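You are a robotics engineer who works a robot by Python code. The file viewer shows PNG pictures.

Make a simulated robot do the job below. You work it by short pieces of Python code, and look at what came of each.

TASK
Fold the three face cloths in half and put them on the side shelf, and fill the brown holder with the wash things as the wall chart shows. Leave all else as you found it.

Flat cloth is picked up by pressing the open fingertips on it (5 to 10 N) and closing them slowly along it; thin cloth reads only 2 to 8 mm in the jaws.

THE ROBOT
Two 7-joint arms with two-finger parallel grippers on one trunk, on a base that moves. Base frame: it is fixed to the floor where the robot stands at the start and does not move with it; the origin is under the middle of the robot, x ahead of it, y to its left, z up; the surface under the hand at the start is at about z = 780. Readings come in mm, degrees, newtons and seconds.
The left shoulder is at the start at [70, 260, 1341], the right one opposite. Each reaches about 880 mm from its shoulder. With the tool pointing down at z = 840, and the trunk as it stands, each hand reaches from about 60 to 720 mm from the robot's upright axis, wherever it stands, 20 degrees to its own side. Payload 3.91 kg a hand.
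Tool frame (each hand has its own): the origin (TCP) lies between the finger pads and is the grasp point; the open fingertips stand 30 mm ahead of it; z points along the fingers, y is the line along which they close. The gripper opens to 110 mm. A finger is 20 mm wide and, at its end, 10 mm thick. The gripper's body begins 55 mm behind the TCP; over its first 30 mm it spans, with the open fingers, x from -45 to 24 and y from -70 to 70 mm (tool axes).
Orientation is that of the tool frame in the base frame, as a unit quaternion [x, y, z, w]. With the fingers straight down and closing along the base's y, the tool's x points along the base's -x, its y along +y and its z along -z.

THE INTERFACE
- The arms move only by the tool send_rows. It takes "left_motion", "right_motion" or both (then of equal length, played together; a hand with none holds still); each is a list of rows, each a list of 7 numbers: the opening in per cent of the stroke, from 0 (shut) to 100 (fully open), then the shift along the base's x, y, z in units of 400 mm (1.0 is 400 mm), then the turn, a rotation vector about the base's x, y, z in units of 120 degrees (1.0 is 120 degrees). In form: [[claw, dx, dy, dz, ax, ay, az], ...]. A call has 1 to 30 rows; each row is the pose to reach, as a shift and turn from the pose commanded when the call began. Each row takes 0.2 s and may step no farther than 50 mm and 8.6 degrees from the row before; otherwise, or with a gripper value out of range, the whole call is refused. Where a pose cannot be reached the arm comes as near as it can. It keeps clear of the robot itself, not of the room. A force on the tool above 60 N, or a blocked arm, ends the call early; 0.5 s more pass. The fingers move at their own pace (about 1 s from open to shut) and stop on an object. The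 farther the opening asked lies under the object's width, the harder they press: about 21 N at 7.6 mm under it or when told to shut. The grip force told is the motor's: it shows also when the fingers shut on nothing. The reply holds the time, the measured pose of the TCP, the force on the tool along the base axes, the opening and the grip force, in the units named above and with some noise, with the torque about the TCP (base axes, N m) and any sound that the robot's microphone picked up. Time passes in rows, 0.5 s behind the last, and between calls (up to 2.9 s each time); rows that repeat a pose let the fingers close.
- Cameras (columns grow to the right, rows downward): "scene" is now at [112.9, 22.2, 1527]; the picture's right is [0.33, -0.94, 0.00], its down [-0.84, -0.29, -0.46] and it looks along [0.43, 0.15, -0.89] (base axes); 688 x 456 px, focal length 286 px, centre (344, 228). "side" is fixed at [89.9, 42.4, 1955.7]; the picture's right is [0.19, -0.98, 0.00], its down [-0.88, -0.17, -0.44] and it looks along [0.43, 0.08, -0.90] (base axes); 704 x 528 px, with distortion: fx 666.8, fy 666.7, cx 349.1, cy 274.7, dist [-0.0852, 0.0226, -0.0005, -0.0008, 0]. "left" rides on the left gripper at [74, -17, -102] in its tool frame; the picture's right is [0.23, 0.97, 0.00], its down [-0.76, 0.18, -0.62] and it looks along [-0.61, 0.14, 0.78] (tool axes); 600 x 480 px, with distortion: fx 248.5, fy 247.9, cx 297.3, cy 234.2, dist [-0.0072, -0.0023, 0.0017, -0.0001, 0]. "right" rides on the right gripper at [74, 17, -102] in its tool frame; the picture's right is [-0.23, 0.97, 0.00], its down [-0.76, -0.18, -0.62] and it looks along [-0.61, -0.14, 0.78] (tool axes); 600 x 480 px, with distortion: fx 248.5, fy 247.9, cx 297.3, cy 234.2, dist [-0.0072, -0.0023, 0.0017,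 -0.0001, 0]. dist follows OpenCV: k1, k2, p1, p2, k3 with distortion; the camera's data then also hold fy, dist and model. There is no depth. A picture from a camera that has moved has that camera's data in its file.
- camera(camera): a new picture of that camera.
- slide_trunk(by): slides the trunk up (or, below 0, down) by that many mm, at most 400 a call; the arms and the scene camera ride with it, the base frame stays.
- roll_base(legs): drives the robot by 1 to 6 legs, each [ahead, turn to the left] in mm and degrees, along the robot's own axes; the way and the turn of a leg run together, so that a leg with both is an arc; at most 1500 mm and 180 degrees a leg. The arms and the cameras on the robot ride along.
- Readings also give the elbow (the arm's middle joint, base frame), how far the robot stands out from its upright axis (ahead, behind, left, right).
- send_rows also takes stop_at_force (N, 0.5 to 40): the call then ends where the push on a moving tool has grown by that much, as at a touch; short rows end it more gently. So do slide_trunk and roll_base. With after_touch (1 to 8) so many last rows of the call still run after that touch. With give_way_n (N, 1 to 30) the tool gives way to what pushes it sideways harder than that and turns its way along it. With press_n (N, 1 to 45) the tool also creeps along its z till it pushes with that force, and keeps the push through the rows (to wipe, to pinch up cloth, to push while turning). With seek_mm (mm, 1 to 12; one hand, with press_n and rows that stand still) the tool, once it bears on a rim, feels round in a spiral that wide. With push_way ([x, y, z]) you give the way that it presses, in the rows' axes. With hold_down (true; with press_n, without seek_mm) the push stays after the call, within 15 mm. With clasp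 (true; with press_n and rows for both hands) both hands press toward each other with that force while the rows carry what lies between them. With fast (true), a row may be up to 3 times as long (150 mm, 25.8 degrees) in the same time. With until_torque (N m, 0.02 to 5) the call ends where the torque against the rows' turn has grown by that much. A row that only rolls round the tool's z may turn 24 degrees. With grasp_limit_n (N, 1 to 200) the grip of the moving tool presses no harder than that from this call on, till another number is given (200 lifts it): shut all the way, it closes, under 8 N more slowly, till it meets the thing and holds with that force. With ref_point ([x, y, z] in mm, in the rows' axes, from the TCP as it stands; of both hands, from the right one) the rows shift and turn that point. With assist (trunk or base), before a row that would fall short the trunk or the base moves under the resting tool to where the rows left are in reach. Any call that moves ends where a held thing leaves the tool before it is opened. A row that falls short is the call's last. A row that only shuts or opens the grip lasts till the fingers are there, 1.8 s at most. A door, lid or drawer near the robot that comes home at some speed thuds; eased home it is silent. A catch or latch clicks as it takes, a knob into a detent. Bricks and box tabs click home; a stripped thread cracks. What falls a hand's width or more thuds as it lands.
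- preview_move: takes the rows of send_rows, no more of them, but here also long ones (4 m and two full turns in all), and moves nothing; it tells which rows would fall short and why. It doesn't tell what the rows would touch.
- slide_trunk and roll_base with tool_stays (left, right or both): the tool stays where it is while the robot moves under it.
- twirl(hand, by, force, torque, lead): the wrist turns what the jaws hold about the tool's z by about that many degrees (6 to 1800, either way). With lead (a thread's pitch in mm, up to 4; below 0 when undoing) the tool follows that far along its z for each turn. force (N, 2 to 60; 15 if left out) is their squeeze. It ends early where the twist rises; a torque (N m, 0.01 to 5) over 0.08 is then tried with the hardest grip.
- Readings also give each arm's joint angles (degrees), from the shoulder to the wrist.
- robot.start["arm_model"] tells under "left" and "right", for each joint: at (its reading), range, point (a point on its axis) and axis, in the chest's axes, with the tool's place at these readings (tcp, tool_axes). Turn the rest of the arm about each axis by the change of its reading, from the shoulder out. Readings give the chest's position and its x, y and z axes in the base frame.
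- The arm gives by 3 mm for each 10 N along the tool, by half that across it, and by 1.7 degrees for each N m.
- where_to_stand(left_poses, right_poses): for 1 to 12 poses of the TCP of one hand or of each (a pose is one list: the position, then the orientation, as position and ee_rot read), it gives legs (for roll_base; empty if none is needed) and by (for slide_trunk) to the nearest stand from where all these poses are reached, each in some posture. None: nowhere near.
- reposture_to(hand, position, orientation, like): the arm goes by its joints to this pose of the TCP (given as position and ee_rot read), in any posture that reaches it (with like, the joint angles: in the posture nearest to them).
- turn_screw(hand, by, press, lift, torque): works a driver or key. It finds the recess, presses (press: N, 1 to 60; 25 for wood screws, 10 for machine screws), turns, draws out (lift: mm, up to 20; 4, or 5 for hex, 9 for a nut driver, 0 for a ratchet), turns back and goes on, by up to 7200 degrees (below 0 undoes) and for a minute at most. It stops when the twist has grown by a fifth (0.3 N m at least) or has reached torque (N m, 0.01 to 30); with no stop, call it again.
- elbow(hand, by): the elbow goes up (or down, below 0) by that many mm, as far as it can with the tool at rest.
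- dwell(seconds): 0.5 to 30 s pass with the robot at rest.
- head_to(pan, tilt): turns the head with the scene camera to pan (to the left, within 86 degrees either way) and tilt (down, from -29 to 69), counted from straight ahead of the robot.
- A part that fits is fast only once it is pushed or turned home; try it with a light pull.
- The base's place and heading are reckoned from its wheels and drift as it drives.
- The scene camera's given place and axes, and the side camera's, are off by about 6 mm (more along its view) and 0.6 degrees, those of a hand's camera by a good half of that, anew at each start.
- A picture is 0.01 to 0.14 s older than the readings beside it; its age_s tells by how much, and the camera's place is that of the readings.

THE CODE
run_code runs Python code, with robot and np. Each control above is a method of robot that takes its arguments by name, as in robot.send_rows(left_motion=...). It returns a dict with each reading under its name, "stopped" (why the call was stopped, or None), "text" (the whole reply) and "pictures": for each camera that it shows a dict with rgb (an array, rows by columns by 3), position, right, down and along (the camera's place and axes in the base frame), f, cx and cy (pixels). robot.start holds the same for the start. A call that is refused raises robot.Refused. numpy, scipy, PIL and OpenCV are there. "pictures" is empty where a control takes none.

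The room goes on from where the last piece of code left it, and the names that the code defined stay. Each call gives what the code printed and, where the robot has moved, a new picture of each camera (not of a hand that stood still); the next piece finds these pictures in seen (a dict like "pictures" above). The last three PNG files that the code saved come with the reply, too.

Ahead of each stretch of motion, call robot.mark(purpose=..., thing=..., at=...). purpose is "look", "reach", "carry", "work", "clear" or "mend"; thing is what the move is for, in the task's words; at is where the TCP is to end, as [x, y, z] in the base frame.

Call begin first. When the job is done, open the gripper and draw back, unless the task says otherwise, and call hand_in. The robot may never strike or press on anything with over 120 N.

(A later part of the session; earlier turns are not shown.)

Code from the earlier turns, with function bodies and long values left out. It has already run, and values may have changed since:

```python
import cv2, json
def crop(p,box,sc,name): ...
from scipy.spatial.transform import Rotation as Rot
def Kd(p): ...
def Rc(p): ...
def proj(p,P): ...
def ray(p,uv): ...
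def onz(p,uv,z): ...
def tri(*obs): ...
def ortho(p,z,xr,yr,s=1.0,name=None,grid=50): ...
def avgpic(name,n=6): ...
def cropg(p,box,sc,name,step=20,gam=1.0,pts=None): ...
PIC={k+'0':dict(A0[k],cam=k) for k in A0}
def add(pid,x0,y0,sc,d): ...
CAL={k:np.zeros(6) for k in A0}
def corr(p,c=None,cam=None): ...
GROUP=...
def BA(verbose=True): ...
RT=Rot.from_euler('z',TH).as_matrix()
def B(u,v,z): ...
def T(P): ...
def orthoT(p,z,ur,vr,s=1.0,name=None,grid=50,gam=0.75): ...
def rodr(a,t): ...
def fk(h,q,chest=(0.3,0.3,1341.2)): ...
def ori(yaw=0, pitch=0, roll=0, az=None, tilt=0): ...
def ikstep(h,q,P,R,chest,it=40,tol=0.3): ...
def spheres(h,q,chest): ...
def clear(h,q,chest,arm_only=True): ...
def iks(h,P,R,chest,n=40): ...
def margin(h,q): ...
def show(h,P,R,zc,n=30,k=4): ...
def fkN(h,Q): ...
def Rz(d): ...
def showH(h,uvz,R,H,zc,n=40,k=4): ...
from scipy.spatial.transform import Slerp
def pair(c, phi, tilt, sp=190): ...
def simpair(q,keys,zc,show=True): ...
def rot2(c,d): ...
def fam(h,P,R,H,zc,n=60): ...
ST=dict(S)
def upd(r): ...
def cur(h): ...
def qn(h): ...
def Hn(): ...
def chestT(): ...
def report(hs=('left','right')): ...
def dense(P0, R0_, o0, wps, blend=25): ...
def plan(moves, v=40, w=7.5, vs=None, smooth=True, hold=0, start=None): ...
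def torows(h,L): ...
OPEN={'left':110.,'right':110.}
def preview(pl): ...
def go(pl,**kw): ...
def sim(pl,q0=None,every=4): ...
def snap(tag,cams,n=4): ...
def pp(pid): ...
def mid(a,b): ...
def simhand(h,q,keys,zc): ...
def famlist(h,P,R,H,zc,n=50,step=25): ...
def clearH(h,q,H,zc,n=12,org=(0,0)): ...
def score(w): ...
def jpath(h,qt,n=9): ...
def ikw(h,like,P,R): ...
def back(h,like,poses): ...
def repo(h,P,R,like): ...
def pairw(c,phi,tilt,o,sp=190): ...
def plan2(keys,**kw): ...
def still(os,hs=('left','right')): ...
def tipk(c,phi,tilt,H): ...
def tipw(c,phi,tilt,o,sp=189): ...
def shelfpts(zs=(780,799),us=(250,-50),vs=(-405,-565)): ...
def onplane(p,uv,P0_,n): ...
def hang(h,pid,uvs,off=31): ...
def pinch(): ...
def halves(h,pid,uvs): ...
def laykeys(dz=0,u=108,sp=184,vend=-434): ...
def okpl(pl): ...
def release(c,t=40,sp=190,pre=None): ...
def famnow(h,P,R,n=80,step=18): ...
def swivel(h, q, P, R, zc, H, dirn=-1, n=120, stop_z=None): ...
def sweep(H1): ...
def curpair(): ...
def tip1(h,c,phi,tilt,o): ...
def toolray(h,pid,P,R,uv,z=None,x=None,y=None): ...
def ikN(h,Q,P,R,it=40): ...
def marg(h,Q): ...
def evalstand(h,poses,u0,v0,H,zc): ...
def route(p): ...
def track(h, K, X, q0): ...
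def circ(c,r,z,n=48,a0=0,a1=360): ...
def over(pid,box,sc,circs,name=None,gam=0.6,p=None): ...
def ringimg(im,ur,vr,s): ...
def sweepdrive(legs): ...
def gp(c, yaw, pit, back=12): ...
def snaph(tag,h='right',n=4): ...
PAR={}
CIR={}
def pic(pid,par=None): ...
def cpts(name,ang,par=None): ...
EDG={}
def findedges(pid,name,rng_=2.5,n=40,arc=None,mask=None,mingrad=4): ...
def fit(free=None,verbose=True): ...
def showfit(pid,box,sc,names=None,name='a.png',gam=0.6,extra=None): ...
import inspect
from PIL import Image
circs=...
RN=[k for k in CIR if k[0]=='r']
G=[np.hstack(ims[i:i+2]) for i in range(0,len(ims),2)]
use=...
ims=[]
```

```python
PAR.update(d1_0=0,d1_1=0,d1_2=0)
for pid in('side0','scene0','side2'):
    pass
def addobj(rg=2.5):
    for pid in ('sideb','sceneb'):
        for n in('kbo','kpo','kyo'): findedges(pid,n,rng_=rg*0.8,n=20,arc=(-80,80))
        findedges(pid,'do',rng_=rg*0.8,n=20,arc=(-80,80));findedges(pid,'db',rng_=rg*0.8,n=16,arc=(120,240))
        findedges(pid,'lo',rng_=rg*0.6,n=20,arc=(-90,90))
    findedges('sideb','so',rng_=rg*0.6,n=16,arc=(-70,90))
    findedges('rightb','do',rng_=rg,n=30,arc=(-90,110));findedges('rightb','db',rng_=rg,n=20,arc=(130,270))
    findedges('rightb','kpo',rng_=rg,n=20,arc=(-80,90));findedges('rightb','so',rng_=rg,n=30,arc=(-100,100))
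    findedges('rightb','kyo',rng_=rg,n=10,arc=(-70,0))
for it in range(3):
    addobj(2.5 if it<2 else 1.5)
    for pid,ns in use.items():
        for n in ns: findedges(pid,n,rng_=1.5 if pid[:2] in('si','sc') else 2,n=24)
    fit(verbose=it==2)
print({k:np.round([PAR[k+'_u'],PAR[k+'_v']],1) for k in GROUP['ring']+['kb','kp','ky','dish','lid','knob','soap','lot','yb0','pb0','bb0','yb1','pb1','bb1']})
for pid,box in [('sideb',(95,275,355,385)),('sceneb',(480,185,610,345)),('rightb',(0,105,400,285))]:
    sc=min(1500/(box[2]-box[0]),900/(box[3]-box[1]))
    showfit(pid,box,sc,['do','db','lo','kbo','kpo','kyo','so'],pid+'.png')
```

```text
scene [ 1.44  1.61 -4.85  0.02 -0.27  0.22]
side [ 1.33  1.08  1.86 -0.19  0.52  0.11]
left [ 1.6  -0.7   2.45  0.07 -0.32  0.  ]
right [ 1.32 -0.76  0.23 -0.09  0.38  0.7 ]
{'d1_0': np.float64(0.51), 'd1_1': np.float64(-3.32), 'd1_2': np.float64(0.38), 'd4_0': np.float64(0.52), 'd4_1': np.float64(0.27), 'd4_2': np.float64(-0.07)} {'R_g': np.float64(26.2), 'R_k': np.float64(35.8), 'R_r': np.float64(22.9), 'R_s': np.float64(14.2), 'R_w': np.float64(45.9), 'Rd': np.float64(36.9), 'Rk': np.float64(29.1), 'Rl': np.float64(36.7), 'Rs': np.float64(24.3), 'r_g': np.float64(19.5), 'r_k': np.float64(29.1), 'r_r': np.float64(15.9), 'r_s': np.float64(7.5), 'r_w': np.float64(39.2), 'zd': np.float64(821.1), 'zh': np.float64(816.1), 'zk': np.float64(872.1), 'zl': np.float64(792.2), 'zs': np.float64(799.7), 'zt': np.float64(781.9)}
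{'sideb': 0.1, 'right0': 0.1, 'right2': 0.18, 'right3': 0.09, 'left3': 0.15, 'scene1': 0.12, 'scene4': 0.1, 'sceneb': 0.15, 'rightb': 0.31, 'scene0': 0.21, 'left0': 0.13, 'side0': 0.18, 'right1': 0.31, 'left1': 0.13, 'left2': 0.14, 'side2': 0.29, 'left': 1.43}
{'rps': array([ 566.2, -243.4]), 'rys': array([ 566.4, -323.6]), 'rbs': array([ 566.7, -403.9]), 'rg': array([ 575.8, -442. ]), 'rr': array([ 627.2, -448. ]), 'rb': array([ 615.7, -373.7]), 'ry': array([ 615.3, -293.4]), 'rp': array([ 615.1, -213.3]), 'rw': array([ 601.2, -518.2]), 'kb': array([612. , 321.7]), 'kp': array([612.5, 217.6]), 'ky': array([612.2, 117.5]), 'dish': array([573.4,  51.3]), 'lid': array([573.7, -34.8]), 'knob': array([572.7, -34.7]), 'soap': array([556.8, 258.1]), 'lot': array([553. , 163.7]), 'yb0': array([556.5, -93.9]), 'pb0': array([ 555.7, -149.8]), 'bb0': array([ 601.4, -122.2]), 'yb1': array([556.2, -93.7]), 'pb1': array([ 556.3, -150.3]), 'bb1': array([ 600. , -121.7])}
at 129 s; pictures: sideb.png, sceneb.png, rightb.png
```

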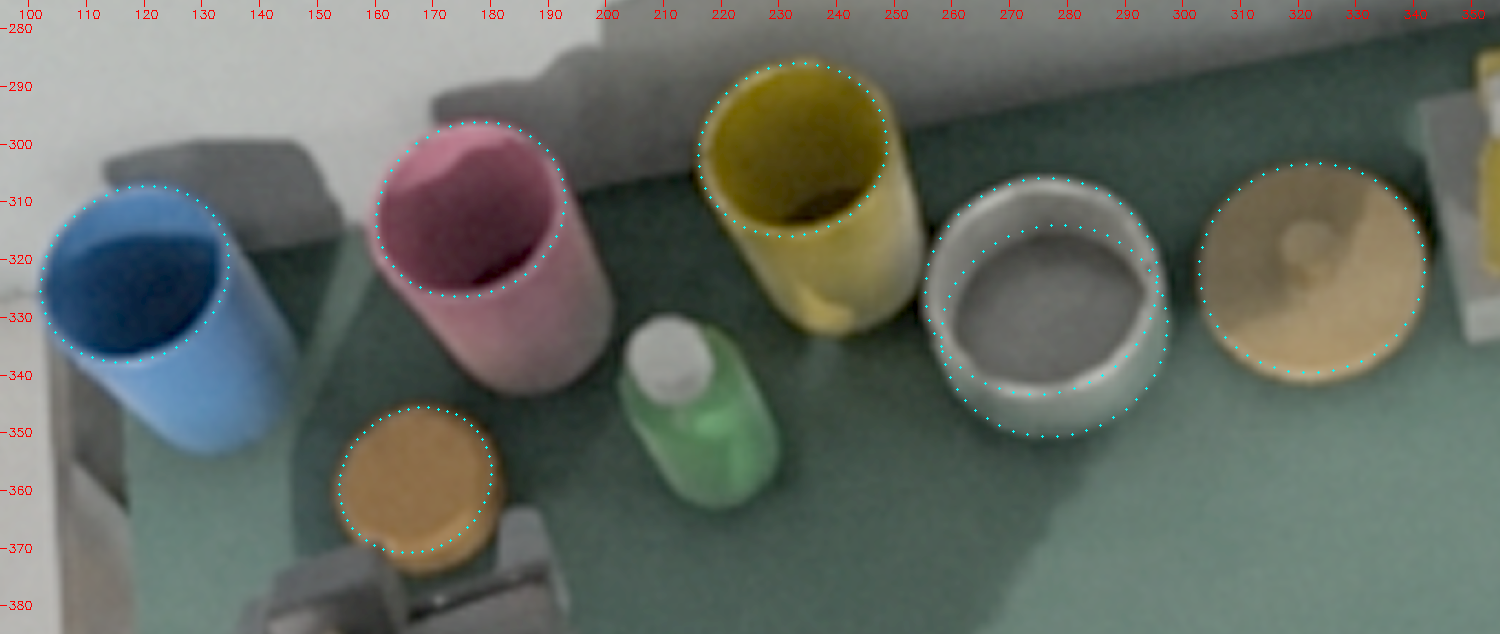

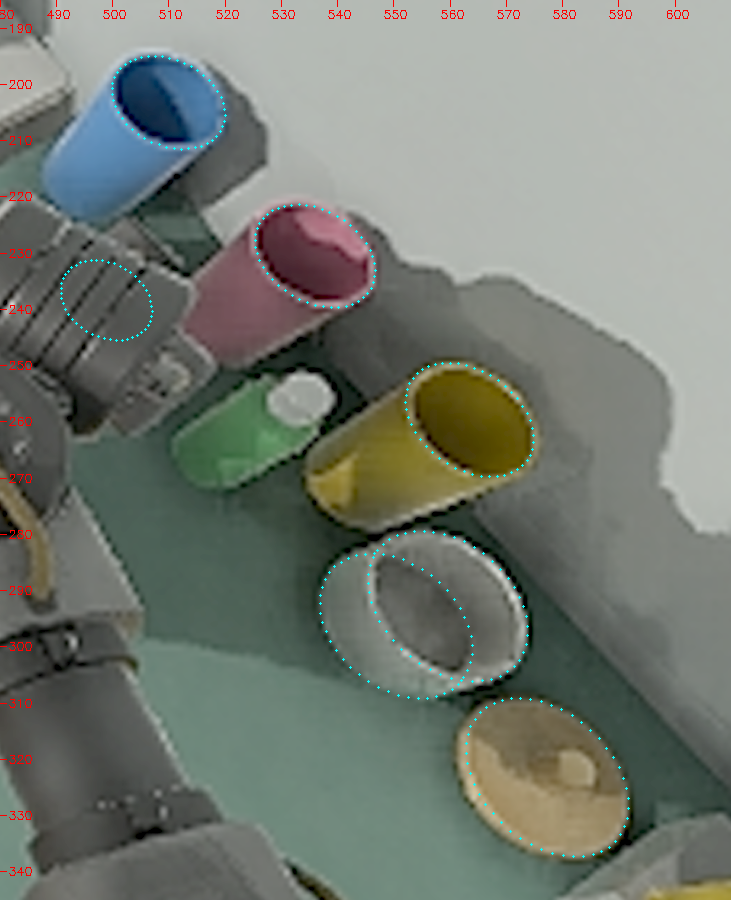

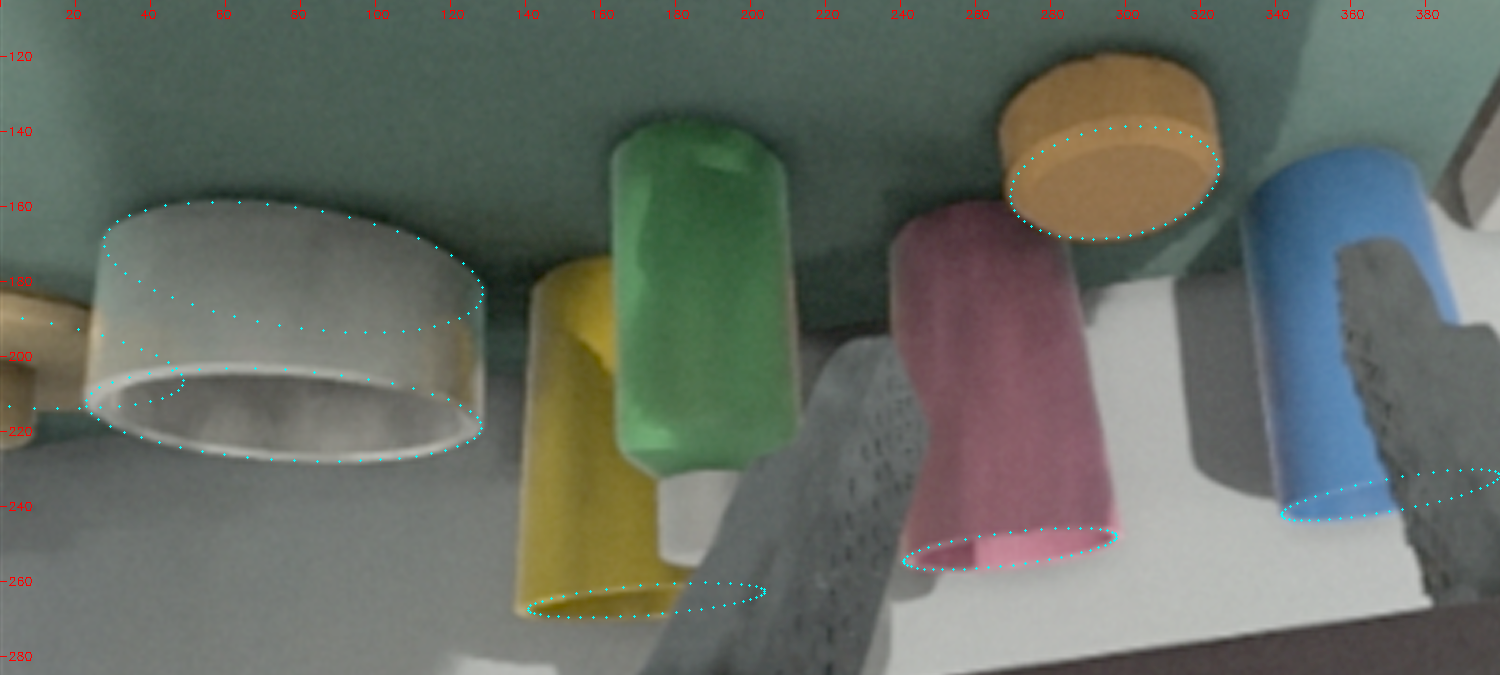

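```python
def Rp(u,v,z):  # map table coords -> reported table coords at this stand
    return T(Rz(PAR['d1_2']).T@(B(u,v,z)-np.array([PAR['d1_0'],PAR['d1_1'],0])))
def Mp(P):  # reported base point(s) -> map table coords
    P=np.atleast_2d(P);return ((P@Rz(PAR['d1_2']).T+np.array([PAR['d1_0'],PAR['d1_1'],0]))@RT).squeeze()
def tp(c,yaw,pit,X=(0,0,0),roll=0):  # pose with tool point X at map point c
    R=ori(yaw,pit,roll);return B(*Rp(*c))-R@np.array(X,float),R
def boxp(x,y,z,s=6):
    g=[np.linspace(a,b,max(2,int(abs(b-a)/s)+1)) for a,b in(x,y,z)];G=np.stack(np.meshgrid(*g,indexing='ij'),-1)
    m=np.zeros(G.shape[:3],bool);m[[0,-1]]=1;m[:,[0,-1]]=1;m[:,:,[0,-1]]=1;return G[m]
def gpts(o):
    F=[]
    for s in(1,-1):
        F+=[boxp((-10,10),(s*o/2,s*(o/2+11)),(12,30),4),boxp((-11,11),(s*o/2,s*(o/2+17)),(-55,12),5)]
    return {'fing':np.vstack(F),'body':np.vstack([boxp((-45,24),(-55,55),(-85,-55)),boxp((-45,45),(-55,55),(-150,-85),8),boxp((-45,45),(-45,45),(-250,-150),10)]),'cam':boxp((50,98),(-15,50),(-135,-95),8)}
U=lambda k:(PAR[k+'_u'],PAR[k+'_v'])
OB={'kb':('c',U('kb'),29,781,872),'kp':('c',U('kp'),29,781,872),'ky':('c',U('ky'),29,781,872),'lot':('c',U('lot'),18,781,856),'lotc':('c',U('lot'),11,856,873),
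    'dish':('c',U('dish'),37,781,821),'lid':('c',U('lid'),37.5,781,792),'knob':('c',U('lid'),8,781,812),'soap':('c',U('soap'),25,781,802),
    'yb':('c',U('yb0'),9,813,962),'pb':('c',U('pb0'),9,813,962),'bb':('c',U('bb0'),9,813,962),'blk':('b',(540,615),(-168,-78),(781,814)),
    'hold':('b',(545,653),(-571,-174),(781,816)),'tube':('c',(476,-544),18,781,913),'table':('b',(264,657),(-573,370),(700,781.5)),'wallB':('b',(657,900),(-900,900),(0,2000)),'wallR':('b',(-500,900),(-900,-573),(0,2000)),
    'side':('b',(150,657),(385,1200),(700,800)),'stack':('b',(-40,262),(-573,-385),(600,845))}
def sd(o,P):
    if o[0]=='c': d=np.c_[np.hypot(P[:,0]-o[1][0],P[:,1]-o[1][1])-o[2],np.maximum(o[3]-P[:,2],P[:,2]-o[4])]
    else: d=np.stack([np.maximum(o[1+k][0]-P[:,k],P[:,k]-o[1+k][1]) for k in range(3)],1)
    return np.linalg.norm(np.maximum(d,0),axis=1)+np.minimum(d.max(1),0)
def cylp(c,r,z0,z1,r1=None):
    return np.vstack([np.c_[c[0]+rr*np.cos(a),c[1]+rr*np.sin(a),np.full(len(a),z)] for a in[np.arange(0,6.28,0.26)] for z,rr in zip(np.linspace(z0,z1,8),np.linspace(r,r if r1 is None else r1,8))])
def intool(pts,pose): return (np.array([B(*Rp(*p)) for p in pts])-pose[0])@pose[1]
def clr(pl,held=None,skip=(),lim=25,start=None):
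    L=[(*(start or cur('right'))[:2],pl['right'][0][2])]+list(pl['right']);best={}
    for i in range(1,len(L)):
        for f in(0.34,0.67,1):
            P=L[i-1][0]*(1-f)+L[i][0]*f;R=Slerp([0,1],Rot.from_matrix([L[i-1][1],L[i][1]]))(f).as_matrix();G=gpts(L[i][2])
            if held is not None: G['held']=held
            for part,X in G.items():
                W=Mp(P+X@R.T)
                for k,o in OB.items():
                    if k in skip: continue
                    d=sd(o,W).min()
                    if d<best.get(k,(lim,))[0]: best[k]=(round(float(d),1),part,i)
    print('rows',len(L)-1,'clear',dict(sorted(best.items(),key=lambda t:t[1][0])))
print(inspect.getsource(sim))
A=(10,0,30)
gs=tp((U('soap')[0]-1,U('soap')[1],788.5),8,40,A)
pl=plan({'right':[(gs[0]-25*gs[1][:,2]+[0,0,6],gs[1],68),(*gs,68)]},vs=[35,15])
clr(pl);print(okpl(pl),T(gs[0]));sim(pl)
```

```text
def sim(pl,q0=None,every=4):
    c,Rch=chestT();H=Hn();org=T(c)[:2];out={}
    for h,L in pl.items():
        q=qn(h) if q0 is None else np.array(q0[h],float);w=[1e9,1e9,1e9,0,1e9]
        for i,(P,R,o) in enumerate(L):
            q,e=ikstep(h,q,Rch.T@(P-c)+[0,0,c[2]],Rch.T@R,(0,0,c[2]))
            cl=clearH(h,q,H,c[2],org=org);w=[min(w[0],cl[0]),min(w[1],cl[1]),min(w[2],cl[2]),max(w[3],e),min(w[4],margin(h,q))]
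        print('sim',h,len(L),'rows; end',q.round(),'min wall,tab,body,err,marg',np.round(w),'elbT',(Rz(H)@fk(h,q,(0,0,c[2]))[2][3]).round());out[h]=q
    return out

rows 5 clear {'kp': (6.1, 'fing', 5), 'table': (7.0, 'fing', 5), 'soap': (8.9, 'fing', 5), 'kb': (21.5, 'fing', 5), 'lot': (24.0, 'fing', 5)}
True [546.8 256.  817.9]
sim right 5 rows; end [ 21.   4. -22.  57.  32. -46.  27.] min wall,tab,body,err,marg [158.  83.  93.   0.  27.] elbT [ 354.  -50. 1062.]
at 129 s; pictures: scene, side
```

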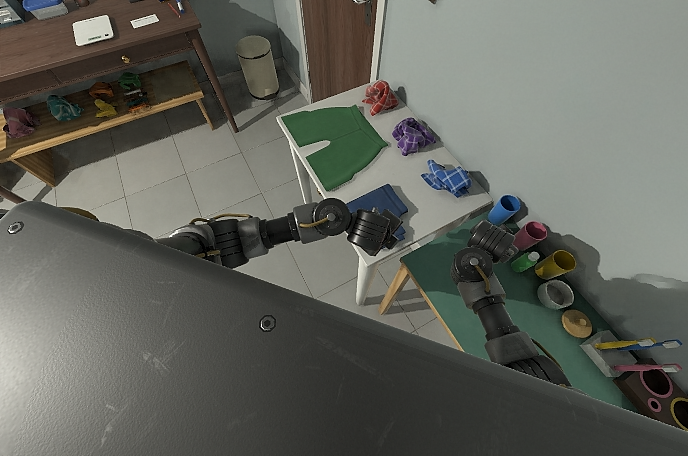

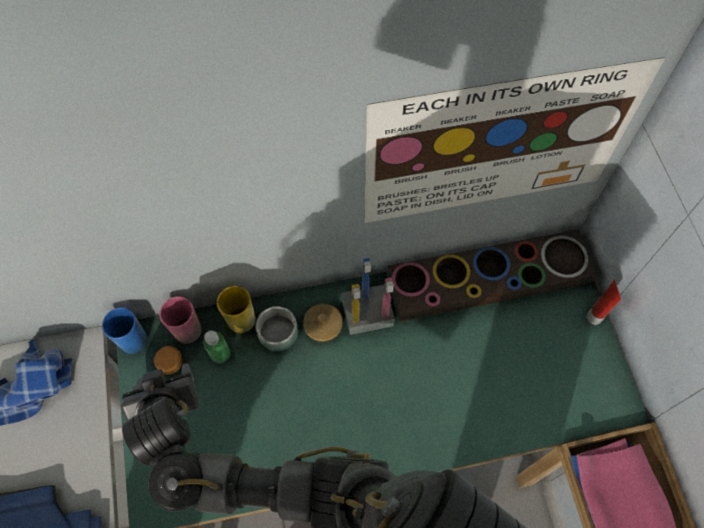

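```python
gs=tp((U('soap')[0]-1,U('soap')[1],788.5),3,40,A)
pl=plan({'right':[(gs[0]-25*gs[1][:,2]+[0,0,6],gs[1],66),(*gs,66)]},vs=[32,14])
clr(pl)
if okpl(pl):
    robot.mark(purpose='reach',thing='soap',at=gs[0].tolist())
    go(pl)
    print(T(cur('right')[0]-gs[0]))
    if not ST['stopped'] and np.linalg.norm(cur('right')[0]-gs[0])<3:
        upd(robot.send_rows(**still([0],('right',))));OPEN['right']=0
report(('right',))
snaph('c')
cropg(PIC['rightc'],(200,100,400,280),5,'a.png',gam=0.7)
```

```text
rows 6 clear {'table': (7.0, 'fing', 6), 'soap': (7.9, 'fing', 5), 'kp': (10.0, 'fing', 6), 'kb': (18.4, 'fing', 6)}
{"right joints allow a turn about the tool's z of": [70.0, -360.0]}
[ 0.4  0.8 -0.6]
stopped None base [-130.7, 20.8, 64.6] chest [-132.7, 20.9, 1405.8] out [660.0, 280.0, 400.0, 350.0]
right T [546.8 257.7 817.4] z [ 0.642  0.026 -0.766] x [-0.765 -0.043 -0.642] open 48.7 gf 20.7 F [-0.7  0.1 -0.1] 
    q [ 23.   2. -23.  52.  37. -46.  28.] elbT [ 241.   42. 1069.]
at 132 s; pictures: scene, right, side, a.png
```

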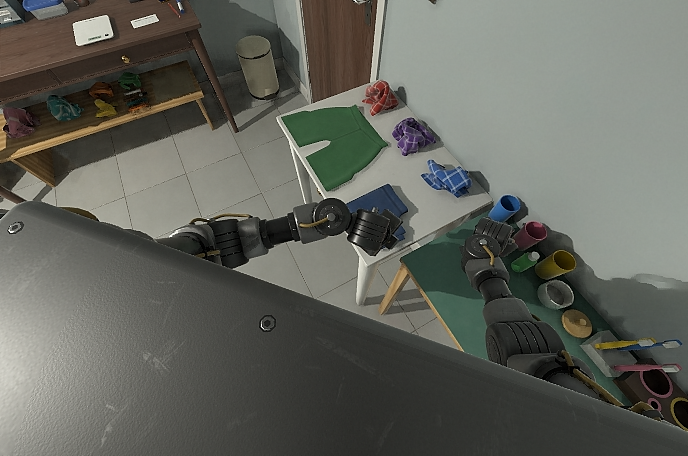

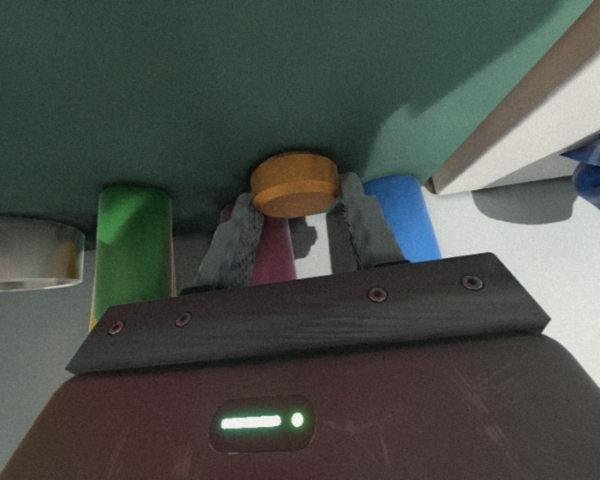

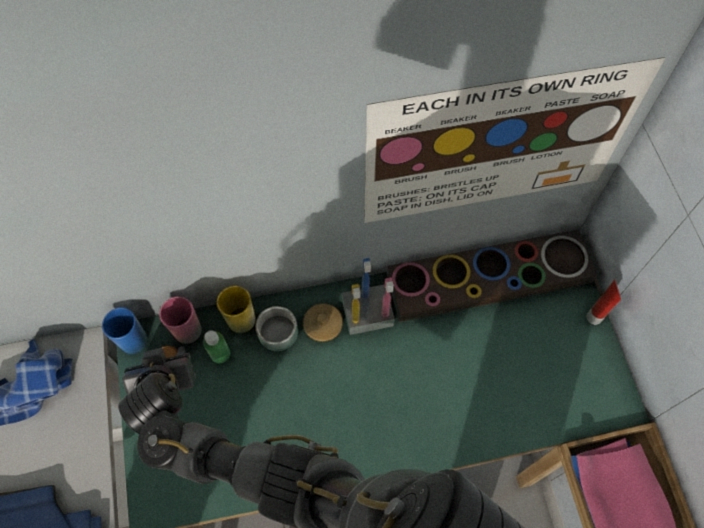

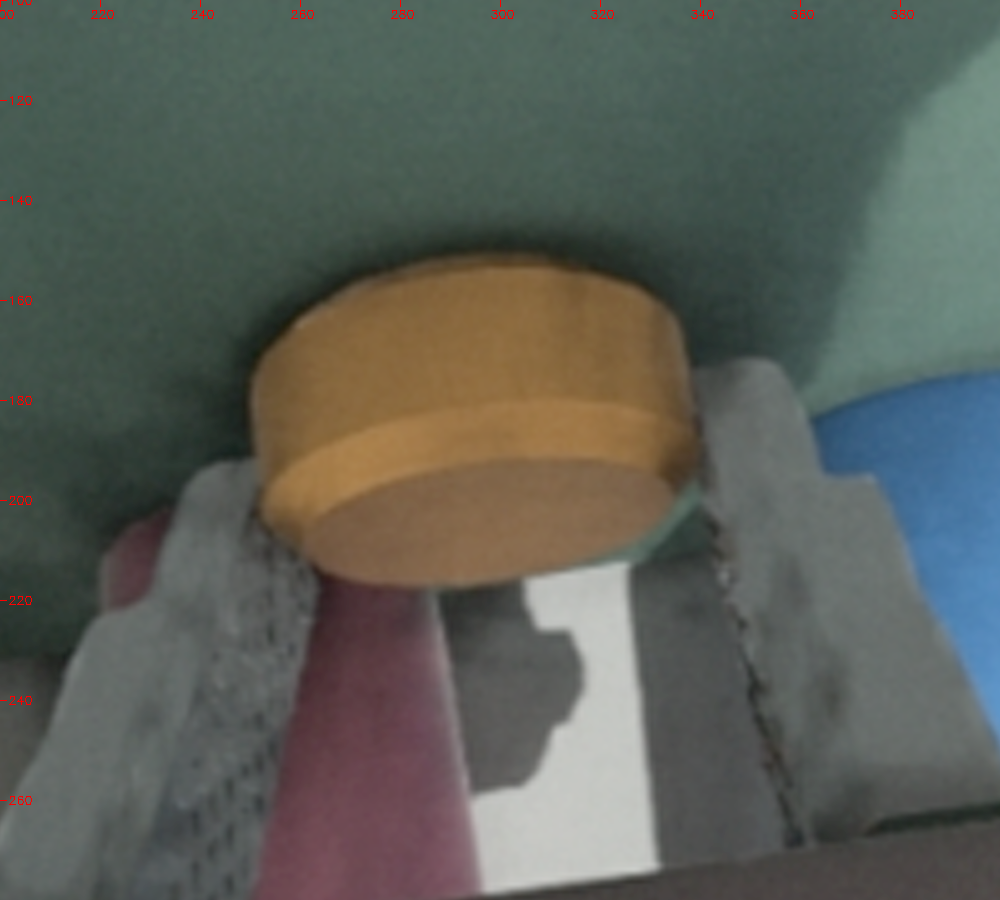

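```python
g0=cur('right')
Xs=intool([(*U('soap'),781.5)],g0)[0];Xs[1]=0;print(Xs)
held=intool(cylp(U('soap'),25,781.5,802),g0)
du,dv=U('dish')
W=[tp((548,258,815),3,40,Xs),tp((525,235,885),3,40,Xs),tp((528,150,892),4,40,Xs),tp((du-12,dv+8,872),5,40,Xs),tp((du,dv,834),5,40,Xs)]
pl=plan({'right':[(*w,0) for w in W]},vs=[22,35,40,35,20])
clr(pl,held,skip=('soap','table'));sim(pl)
if okpl(pl):
    robot.mark(purpose='carry',thing='soap',at=tp((du,dv,816),5,40,Xs)[0].tolist())
    go(pl)
report(('right',))
snaph('d')
q=pic('rightd');P,R=cur('right');c=Mp(P+R@Xs);print(c)
showfit('rightd',(200,80,400,260),5,['do','db'],'a.png',extra=np.vstack([circ(c[:2],25,c[2]+16.5),circ(c[:2],25,c[2]+3)]));
```

```text
[13.5  0.  35.5]
rows 12 clear {'dish': (12.8, 'held', 12), 'lotc': (15.0, 'held', 8), 'ky': (15.6, 'held', 9), 'kp': (15.7, 'held', 1)}
sim right 12 rows; end [ -2.  14.   2.  92.  18. -57.  21.] min wall,tab,body,err,marg [143.  93.  88.   0.  19.] elbT [ 300. -206. 1038.]
{"right joints allow a turn about the tool's z of": [80.0, -340.0]}
stopped None base [-130.7, 20.8, 64.6] chest [-132.6, 20.9, 1405.6] out [530.0, 280.0, 400.0, 510.0]
right T [561.9  49.6 870.3] z [ 0.641  0.059 -0.765] x [-0.763 -0.064 -0.644] open 48.7 gf 21.0 F [-0.5  0.4 -0.9] 
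    q [ -2.  14.   3.  92.  18. -56.  21.] elbT [ 184. -133. 1037.]
[573.3  51.4 834.4]
at 135 s; pictures: scene, right, side, a.png
```

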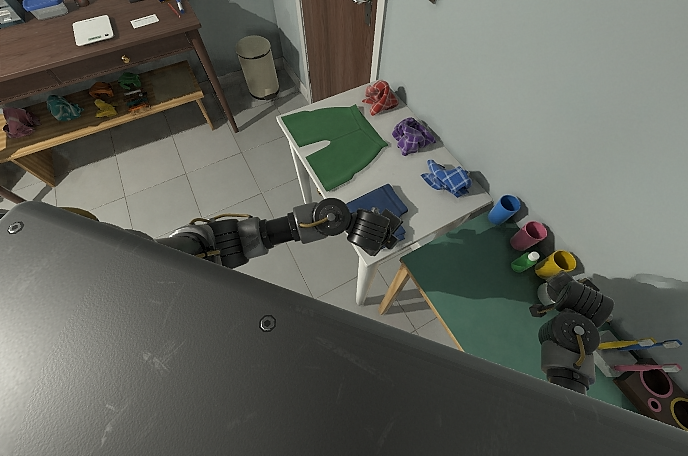

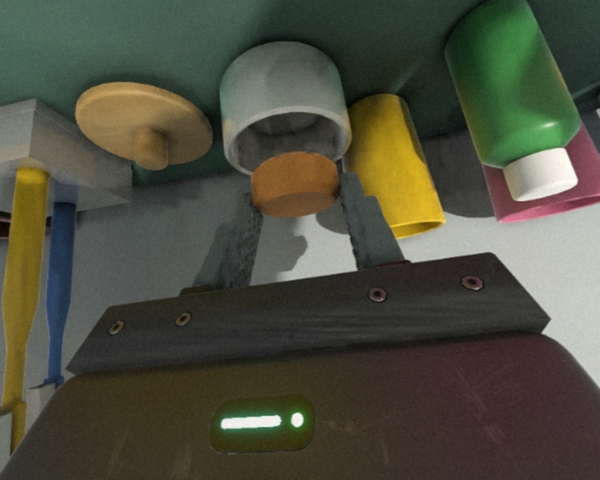

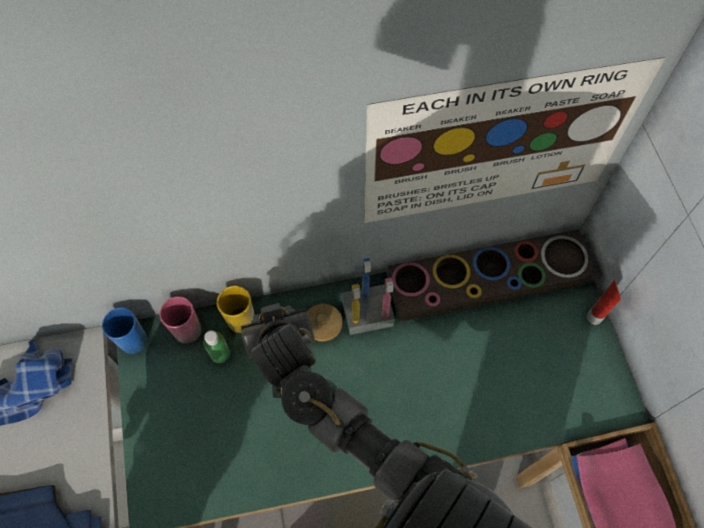

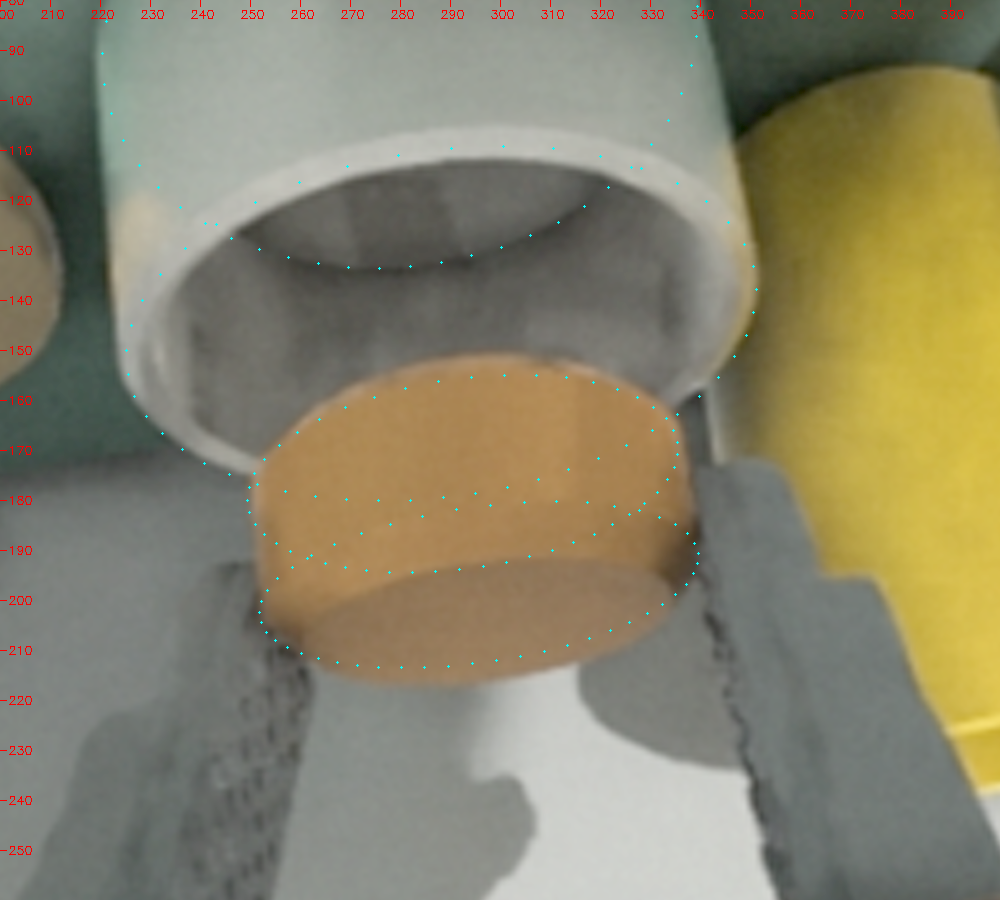

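```python
PAR.update(zkn=812,Rkn=8,zl0=786.5,rd=33.7,zlc=873,Rlc=11,lotc_u=PAR['lot_u'],lotc_v=PAR['lot_v'])
CIR.update(kn=('lid_u','lid_v','zkn','Rkn'),lb=('lid_u','lid_v','zl0','Rl'),lc=('lotc_u','lotc_v','zlc','Rlc'))
for it in range(3):
    rg=[5,3,2][it]
    findedges('rightd','do',rng_=rg if it else 5,n=16,arc=(-110,-30))
    EDG.pop(('rightd','do'))
    findedges('rightd','di',rng_=2.5,n=30,arc=(100,260))
    findedges('rightd','do',rng_=2.5,n=20,arc=(-90,-35))
    findedges('rightd','db',rng_=rg,n=30,arc=(110,250))
    findedges('rightd','lo',rng_=rg,n=30,arc=(-90,90));findedges('rightd','lb',rng_=rg,n=30,arc=(100,260))
    findedges('rightd','kn',rng_=rg,n=16,arc=(-80,80))
    findedges('rightd','kyo',rng_=rg,n=10,arc=(0,70));findedges('rightd','kpo',rng_=rg,n=16,arc=(-70,30))
    findedges('rightd','lc',rng_=[8,4,2][it],n=16,arc=(-80,80));findedges('sideb','lc',rng_=2,n=16,arc=(-80,150));findedges('sceneb','lc',rng_=1.5,n=16,arc=(-80,80))
    fit(verbose=it==2)
print({k:np.round([PAR[k+'_u'],PAR[k+'_v']],1) for k in ['kb','kp','ky','dish','lid','knob','lot','lotc','rw']})
showfit('rightd',(60,20,360,200),5,['do','di','db','lo','lb','kn'],'a.png');showfit('rightd',(340,0,600,250),4,['kyo','kpo','lc'],'b.png');
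```

```text
scene [ 1.79  1.01 -4.42  0.05 -0.26  0.19]
side [ 1.38  0.91  1.99 -0.18  0.52  0.03]
left [ 2.12 -0.78  2.26  0.16 -0.23 -0.01]
right [ 1.67  0.08  0.28 -0.2   0.46  0.62]
{'d1_0': np.float64(0.85), 'd1_1': np.float64(-2.49), 'd1_2': np.float64(0.28), 'd4_0': np.float64(0.49), 'd4_1': np.float64(1.06), 'd4_2': np.float64(-0.13)} {'R_g': np.float64(26.2), 'R_k': np.float64(35.7), 'R_r': np.float64(22.9), 'R_s': np.float64(14.2), 'R_w': np.float64(45.9), 'Rd': np.float64(37.0), 'Rk': np.float64(29.0), 'Rkn': np.float64(8.6), 'Rl': np.float64(37.1), 'Rlc': np.float64(11.2), 'Rs': np.float64(24.2), 'r_g': np.float64(19.5), 'r_k': np.float64(29.0), 'r_r': np.float64(15.9), 'r_s': np.float64(7.5), 'r_w': np.float64(39.2), 'rd': np.float64(33.6), 'zd': np.float64(820.7), 'zh': np.float64(816.5), 'zk': np.float64(872.4), 'zkn': np.float64(812.6), 'zl': np.float64(792.7), 'zl0': np.float64(787.9), 'zlc': np.float64(874.4), 'zs': np.float64(800.6), 'zt': np.float64(782.7)}
{'sideb': 0.1, 'right0': 0.11, 'right2': 0.2, 'right3': 0.08, 'left3': 0.15, 'scene1': 0.12, 'scene4': 0.1, 'sceneb': 0.14, 'rightb': 0.37, 'rightd': 0.17, 'scene0': 0.19, 'left0': 0.17, 'side0': 0.2, 'right1': 0.33, 'left1': 0.12, 'left2': 0.14, 'side2': 0.25, 'left': 1.72}
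{'kb': array([612.7, 321.5]), 'kp': array([612.9, 217.6]), 'ky': array([612.4, 117.1]), 'dish': array([573.7,  51. ]), 'lid': array([573.1, -34.7]), 'knob': array([572.7, -34.9]), 'lot': array([553.4, 163.5]), 'lotc': array([552.4, 163.4]), 'rw': array([ 600.3, -518. ])}
at 135 s; pictures: a.png, b.png
```

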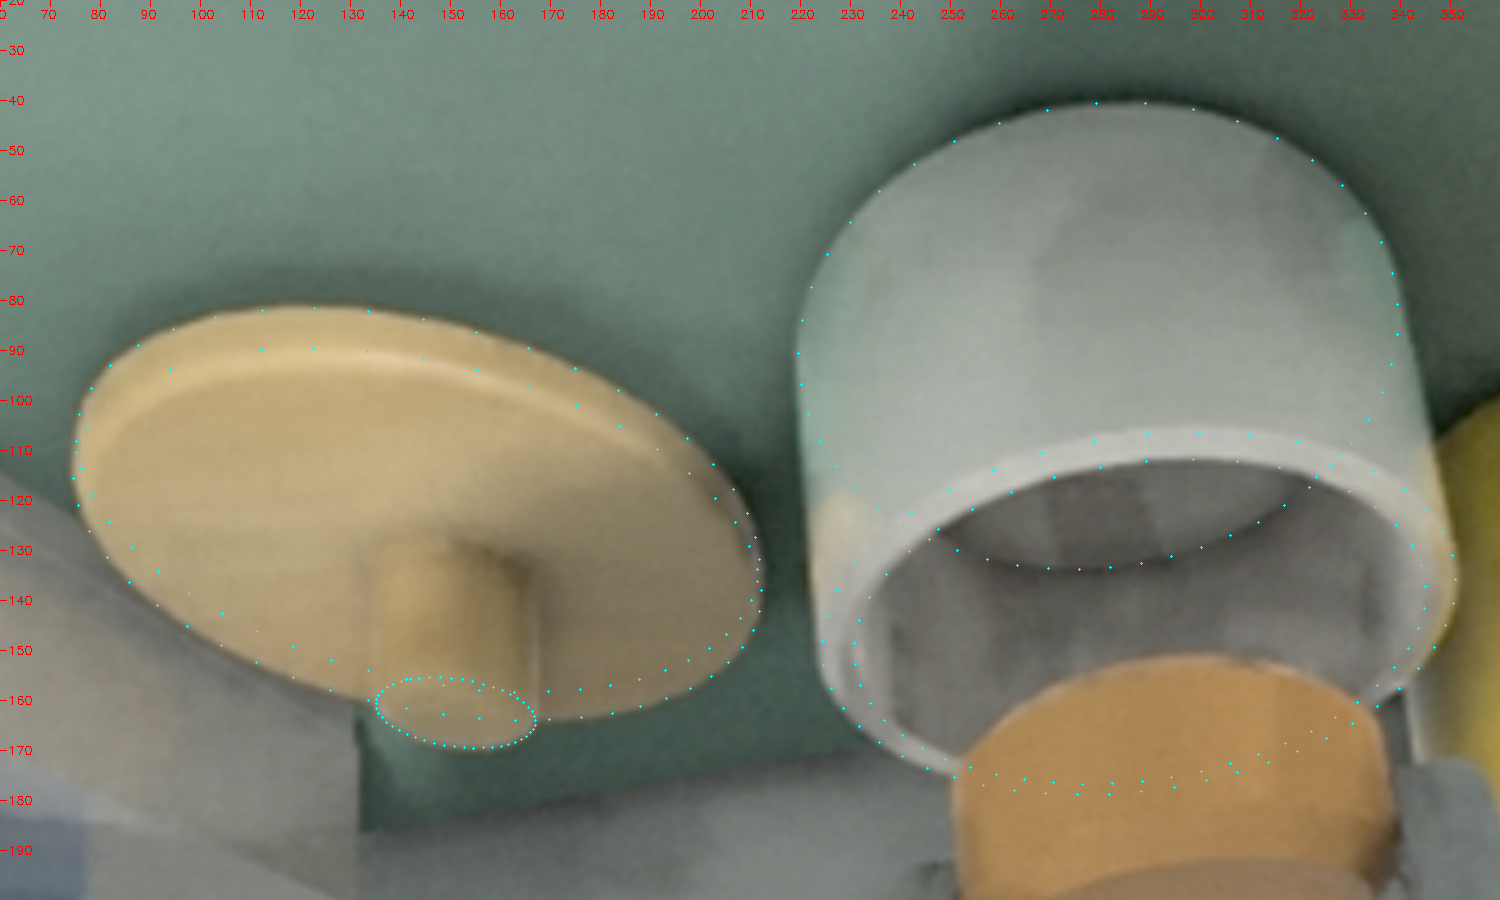

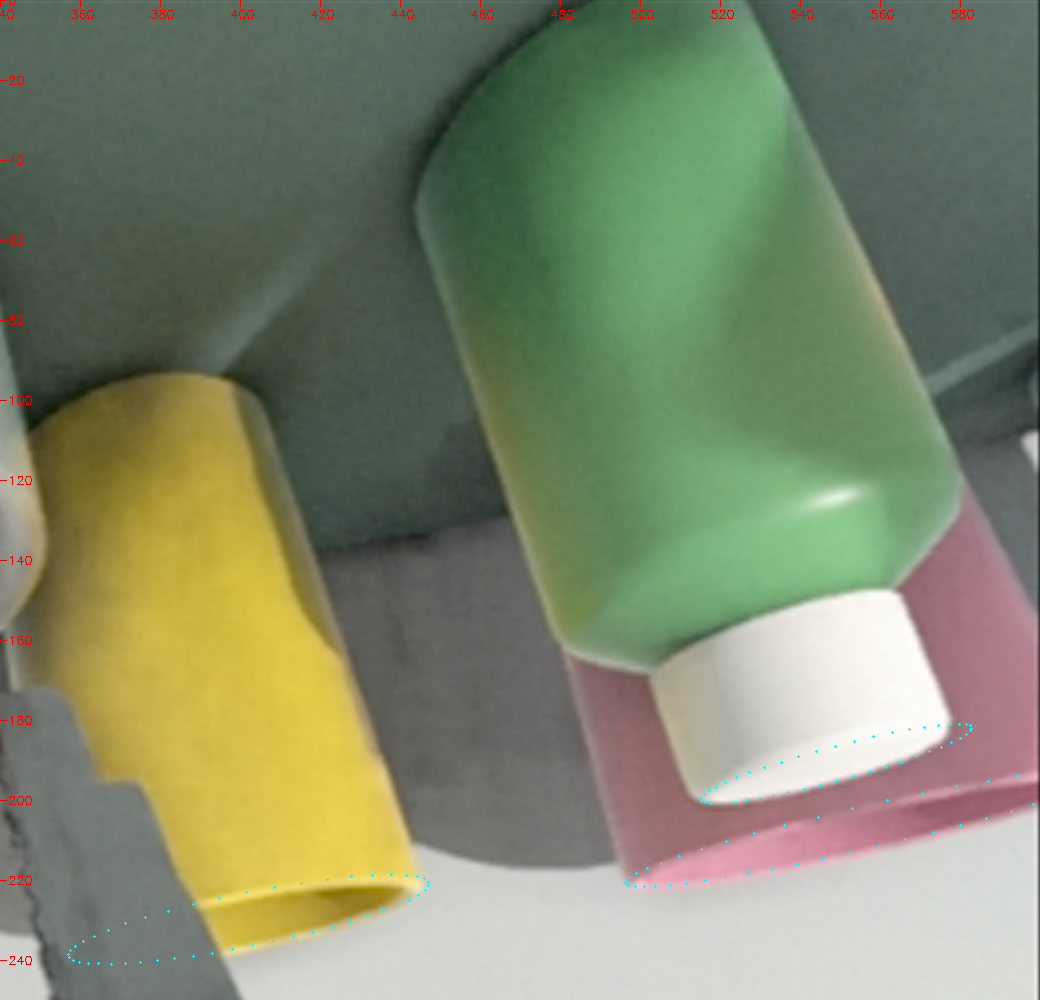

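```python
def updOB():
    for k,p in dict(kb='kb',kp='kp',ky='ky',lot='lot',lotc='lot',dish='dish',lid='lid',knob='lid',yb='yb0',pb='pb0',bb='bb0').items():
        if k in OB and k not in MOVED: OB[k]=('c',U(p),*OB[k][2:])
MOVED=set();updOB()
du,dv=U('dish')
w=tp((du,dv,815.3),5,40,Xs);print(Mp(w[0]+w[1]@np.array(A)))
pl=plan({'right':[(*w,0)]},v=8);pl['right']+=[(*w,0),(*w,57)]
gl=tp((U('lid')[0]-2,U('lid')[1]+1,796),-25,40,A)
w2=(w[0]+[0,0,14],w[1]);w3=tp((560,0,850),-15,40,A);w4=(gl[0]-14*gl[1][:,2]+[0,0,22],gl[1])
pl2=plan({'right':[(*w2,57),(*w3,46),(*w4,38)]},vs=[14,28,22],start={'right':(*w,57)})
OB.pop('soap',None)
clr(pl,skip=('table',));clr(pl2,start=w);clr({'right':[(*gl,38)]},start=w4)
if okpl(pl):
    robot.mark(purpose='carry',thing='soap',at=w[0].tolist());go(pl);report(('right',))
    pl2=plan({'right':[(*w2,57),(*w3,46),(*w4,38)]},vs=[14,28,22])
    if not ST['stopped'] and okpl(pl2):
        robot.mark(purpose='reach',thing='soap dish lid',at=gl[0].tolist());go(pl2)
report(('right',));snaph('e')
showfit('righte',(200,40,520,260),4,['do','di','lo','lb','kn'],'a.png');
```

```text
[572.8  50.9 821.8]
rows 6 clear {'dish': (0.8, 'fing', 6), 'ky': (8.9, 'fing', 6)}
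rows 7 clear {'dish': (2.9, 'fing', 1), 'ky': (8.9, 'fing', 1), 'yb': (20.8, 'fing', 7), 'knob': (21.8, 'fing', 7)}
rows 1 clear {'lid': (4.0, 'fing', 1), 'dish': (6.4, 'fing', 1), 'blk': (10.6, 'fing', 1), 'knob': (10.9, 'fing', 1), 'table': (14.5, 'fing', 1), 'yb': (16.1, 'body', 1)}
{'left_mean force': [0.06, -0.36, 0.29], 'right_mean force': [-0.49, 0.17, -0.71], "right joints allow a turn about the tool's z of": [80.0, -340.0]}
stopped None base [-130.7, 20.8, 64.6] chest [-132.6, 20.8, 1405.6] out [530.0, 280.0, 400.0, 510.0]
right T [562.4  50.6 851.7] z [ 0.64   0.052 -0.767] x [-0.764 -0.069 -0.642] open 56.7 gf 0.0 F [-0.4  0.3 -0.6] 
    q [ -2.  13.   3.  88.  18. -54.  21.] elbT [ 185. -128. 1037.]
{"right joints allow a turn about the tool's z of": [110.0, -360.0]}
stopped None base [-130.7, 20.8, 64.6] chest [-132.8, 20.7, 1405.4] out [510.0, 280.0, 400.0, 550.0]
right T [551.5 -25.4 858.4] z [ 0.582 -0.266 -0.769] x [-0.696  0.326 -0.64 ] open 39.8 gf 0.0 F [-0.2  0.2 -0.7] 
    q [  0.  15.  -5.  86.  55. -62.  20.] elbT [ 200. -124. 1039.]
at 139 s; pictures: scene, right, side, a.png
```

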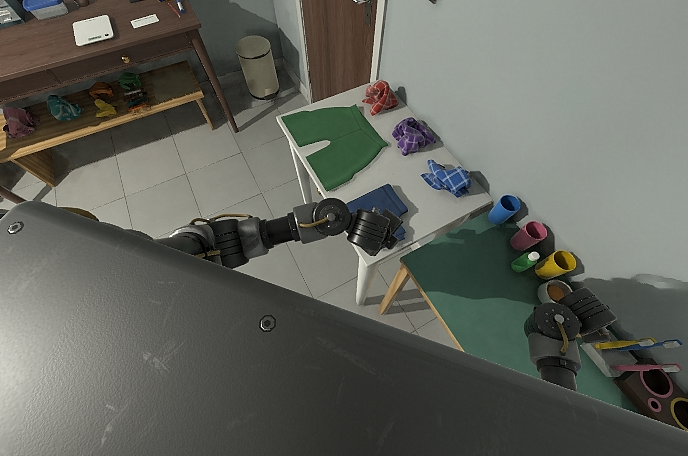

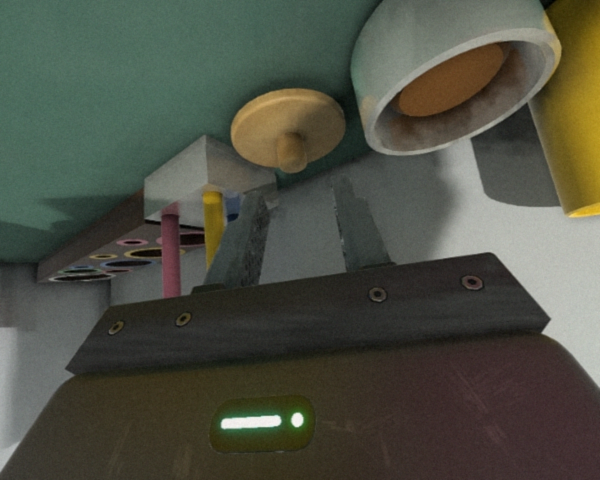

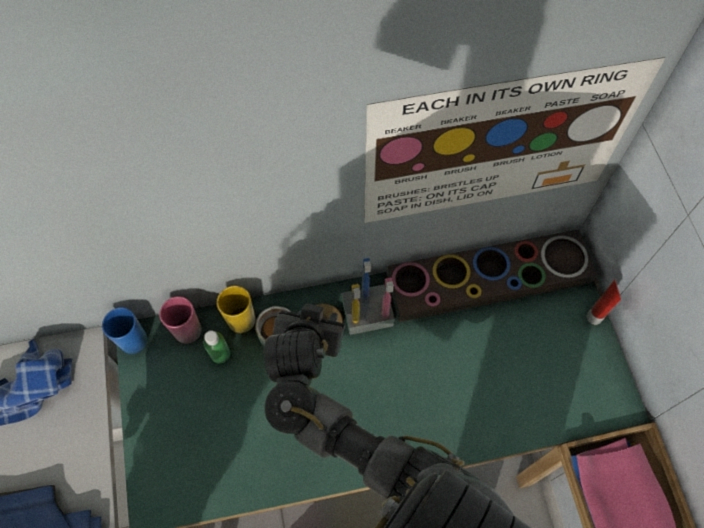

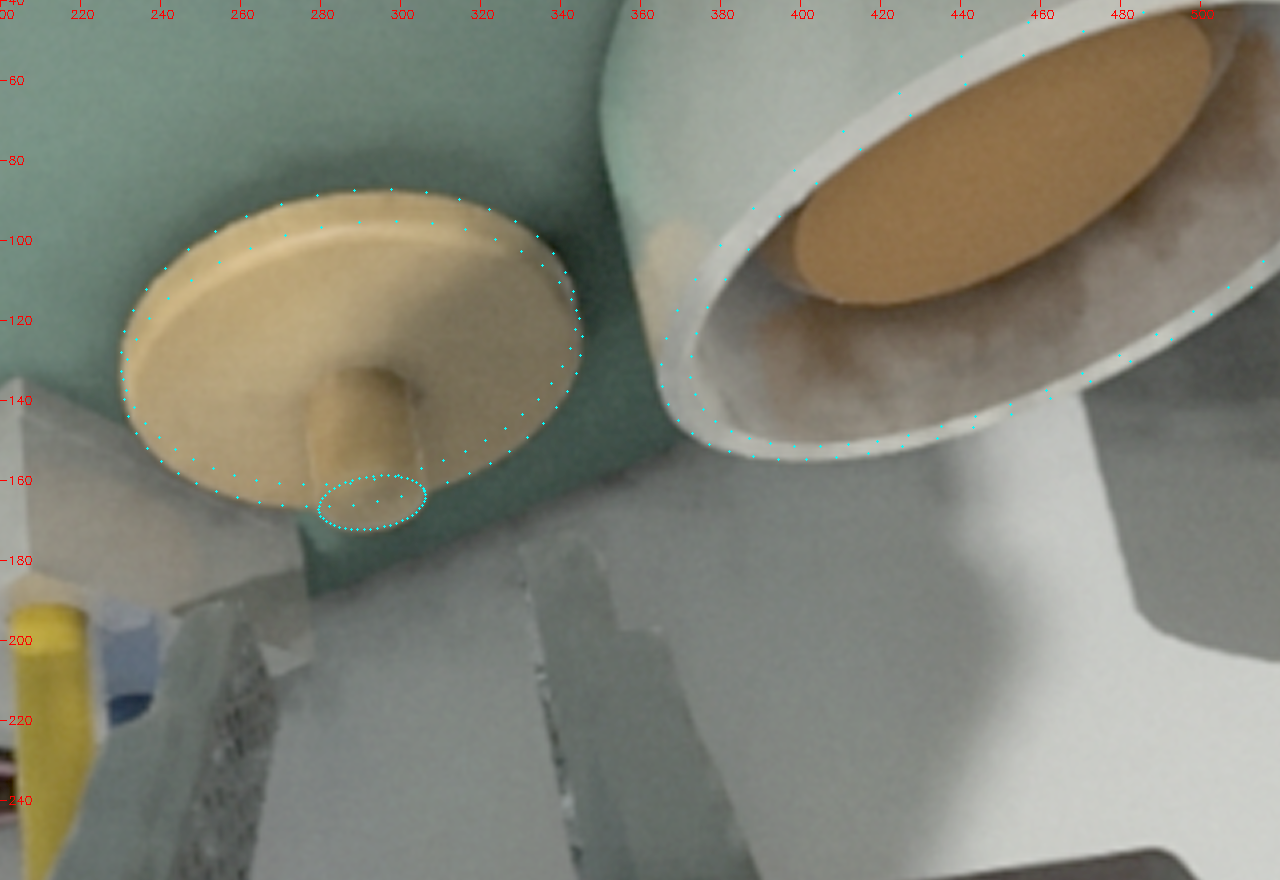

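```python
pl=plan({'right':[(*gl,32)]},v=14);clr(pl)
if okpl(pl):
    go(pl)
    if not ST['stopped']:
        upd(robot.send_rows(**still([0],('right',))));OPEN['right']=0
report(('right',));snaph('f')
g0=cur('right');Xl=intool([(*U('lid'),787.9)],g0)[0];print(Xl);Xl[1]=0
held=intool(np.vstack([cylp(U('lid'),37.2,787.9,793),cylp(U('lid'),33,782,788)]),g0)
W=[tp((U('lid')[0]-1,U('lid')[1],825),-22,40,Xl),tp((571,-15,848),-12,40,Xl),tp((du,dv-8,848),8,40,Xl),tp((du,dv,835),10,40,Xl)]
pl=plan({'right':[(*w,0) for w in W]},vs=[22,28,30,14])
clr(pl,held,skip=('lid','knob','table'))
if 13<ST['right_opening']<20 and okpl(pl):
    robot.mark(purpose='carry',thing='soap dish lid',at=tp((du,dv,821),10,40,Xl)[0].tolist());go(pl)
report(('right',));snaph('g')
P,R=cur('right');c=Mp(P+R@Xl);print(c)
showfit('rightg',(190,70,400,240),6,['do','di','db'],'a.png',extra=np.vstack([circ(Rp(*c)[:2],37.1,c[2]),circ(Rp(*c)[:2],37.1,c[2]+4.8)]));
```

```text
rows 4 clear {'lid': (4.0, 'fing', 4), 'knob': (7.9, 'fing', 4), 'dish': (9.3, 'fing', 4), 'blk': (13.3, 'fing', 4), 'table': (14.5, 'fing', 4), 'yb': (16.1, 'body', 4)}
{"right joints allow a turn about the tool's z of": [120.0, -360.0]}
stopped None base [-130.7, 20.8, 64.6] chest [-132.7, 20.9, 1405.4] out [510.0, 280.0, 400.0, 560.0]
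right T [560.4 -29.3 824.5] z [ 0.587 -0.27  -0.763] x [-0.692  0.322 -0.646] open 16.7 gf 20.8 F [-0.6  0.2 -0.7] 
    q [  1.  13.  -1.  78.  46. -55.  26.] elbT [ 197. -112. 1037.]
[13.   0.1 36.9]
rows 8 clear {'blk': (6.1, 'held', 1), 'dish': (7.9, 'held', 8), 'ky': (10.6, 'held', 8), 'yb': (14.5, 'body', 2)}
{"right joints allow a turn about the tool's z of": [80.0, -330.0]}
stopped None base [-130.7, 20.8, 64.6] chest [-132.5, 20.9, 1405.7] out [520.0, 280.0, 400.0, 510.0]
right T [560.6  48.2 871.6] z [ 0.633  0.102 -0.768] x [-0.756 -0.134 -0.641] open 16.7 gf 20.5 F [-0.3  0.2 -0.9] 
    q [ -4.  14.   6.  93.  10. -56.  21.] elbT [ 180. -139. 1038.]
[573.6  50.4 834.9]
at 144 s; pictures: scene, right, side, a.png
```

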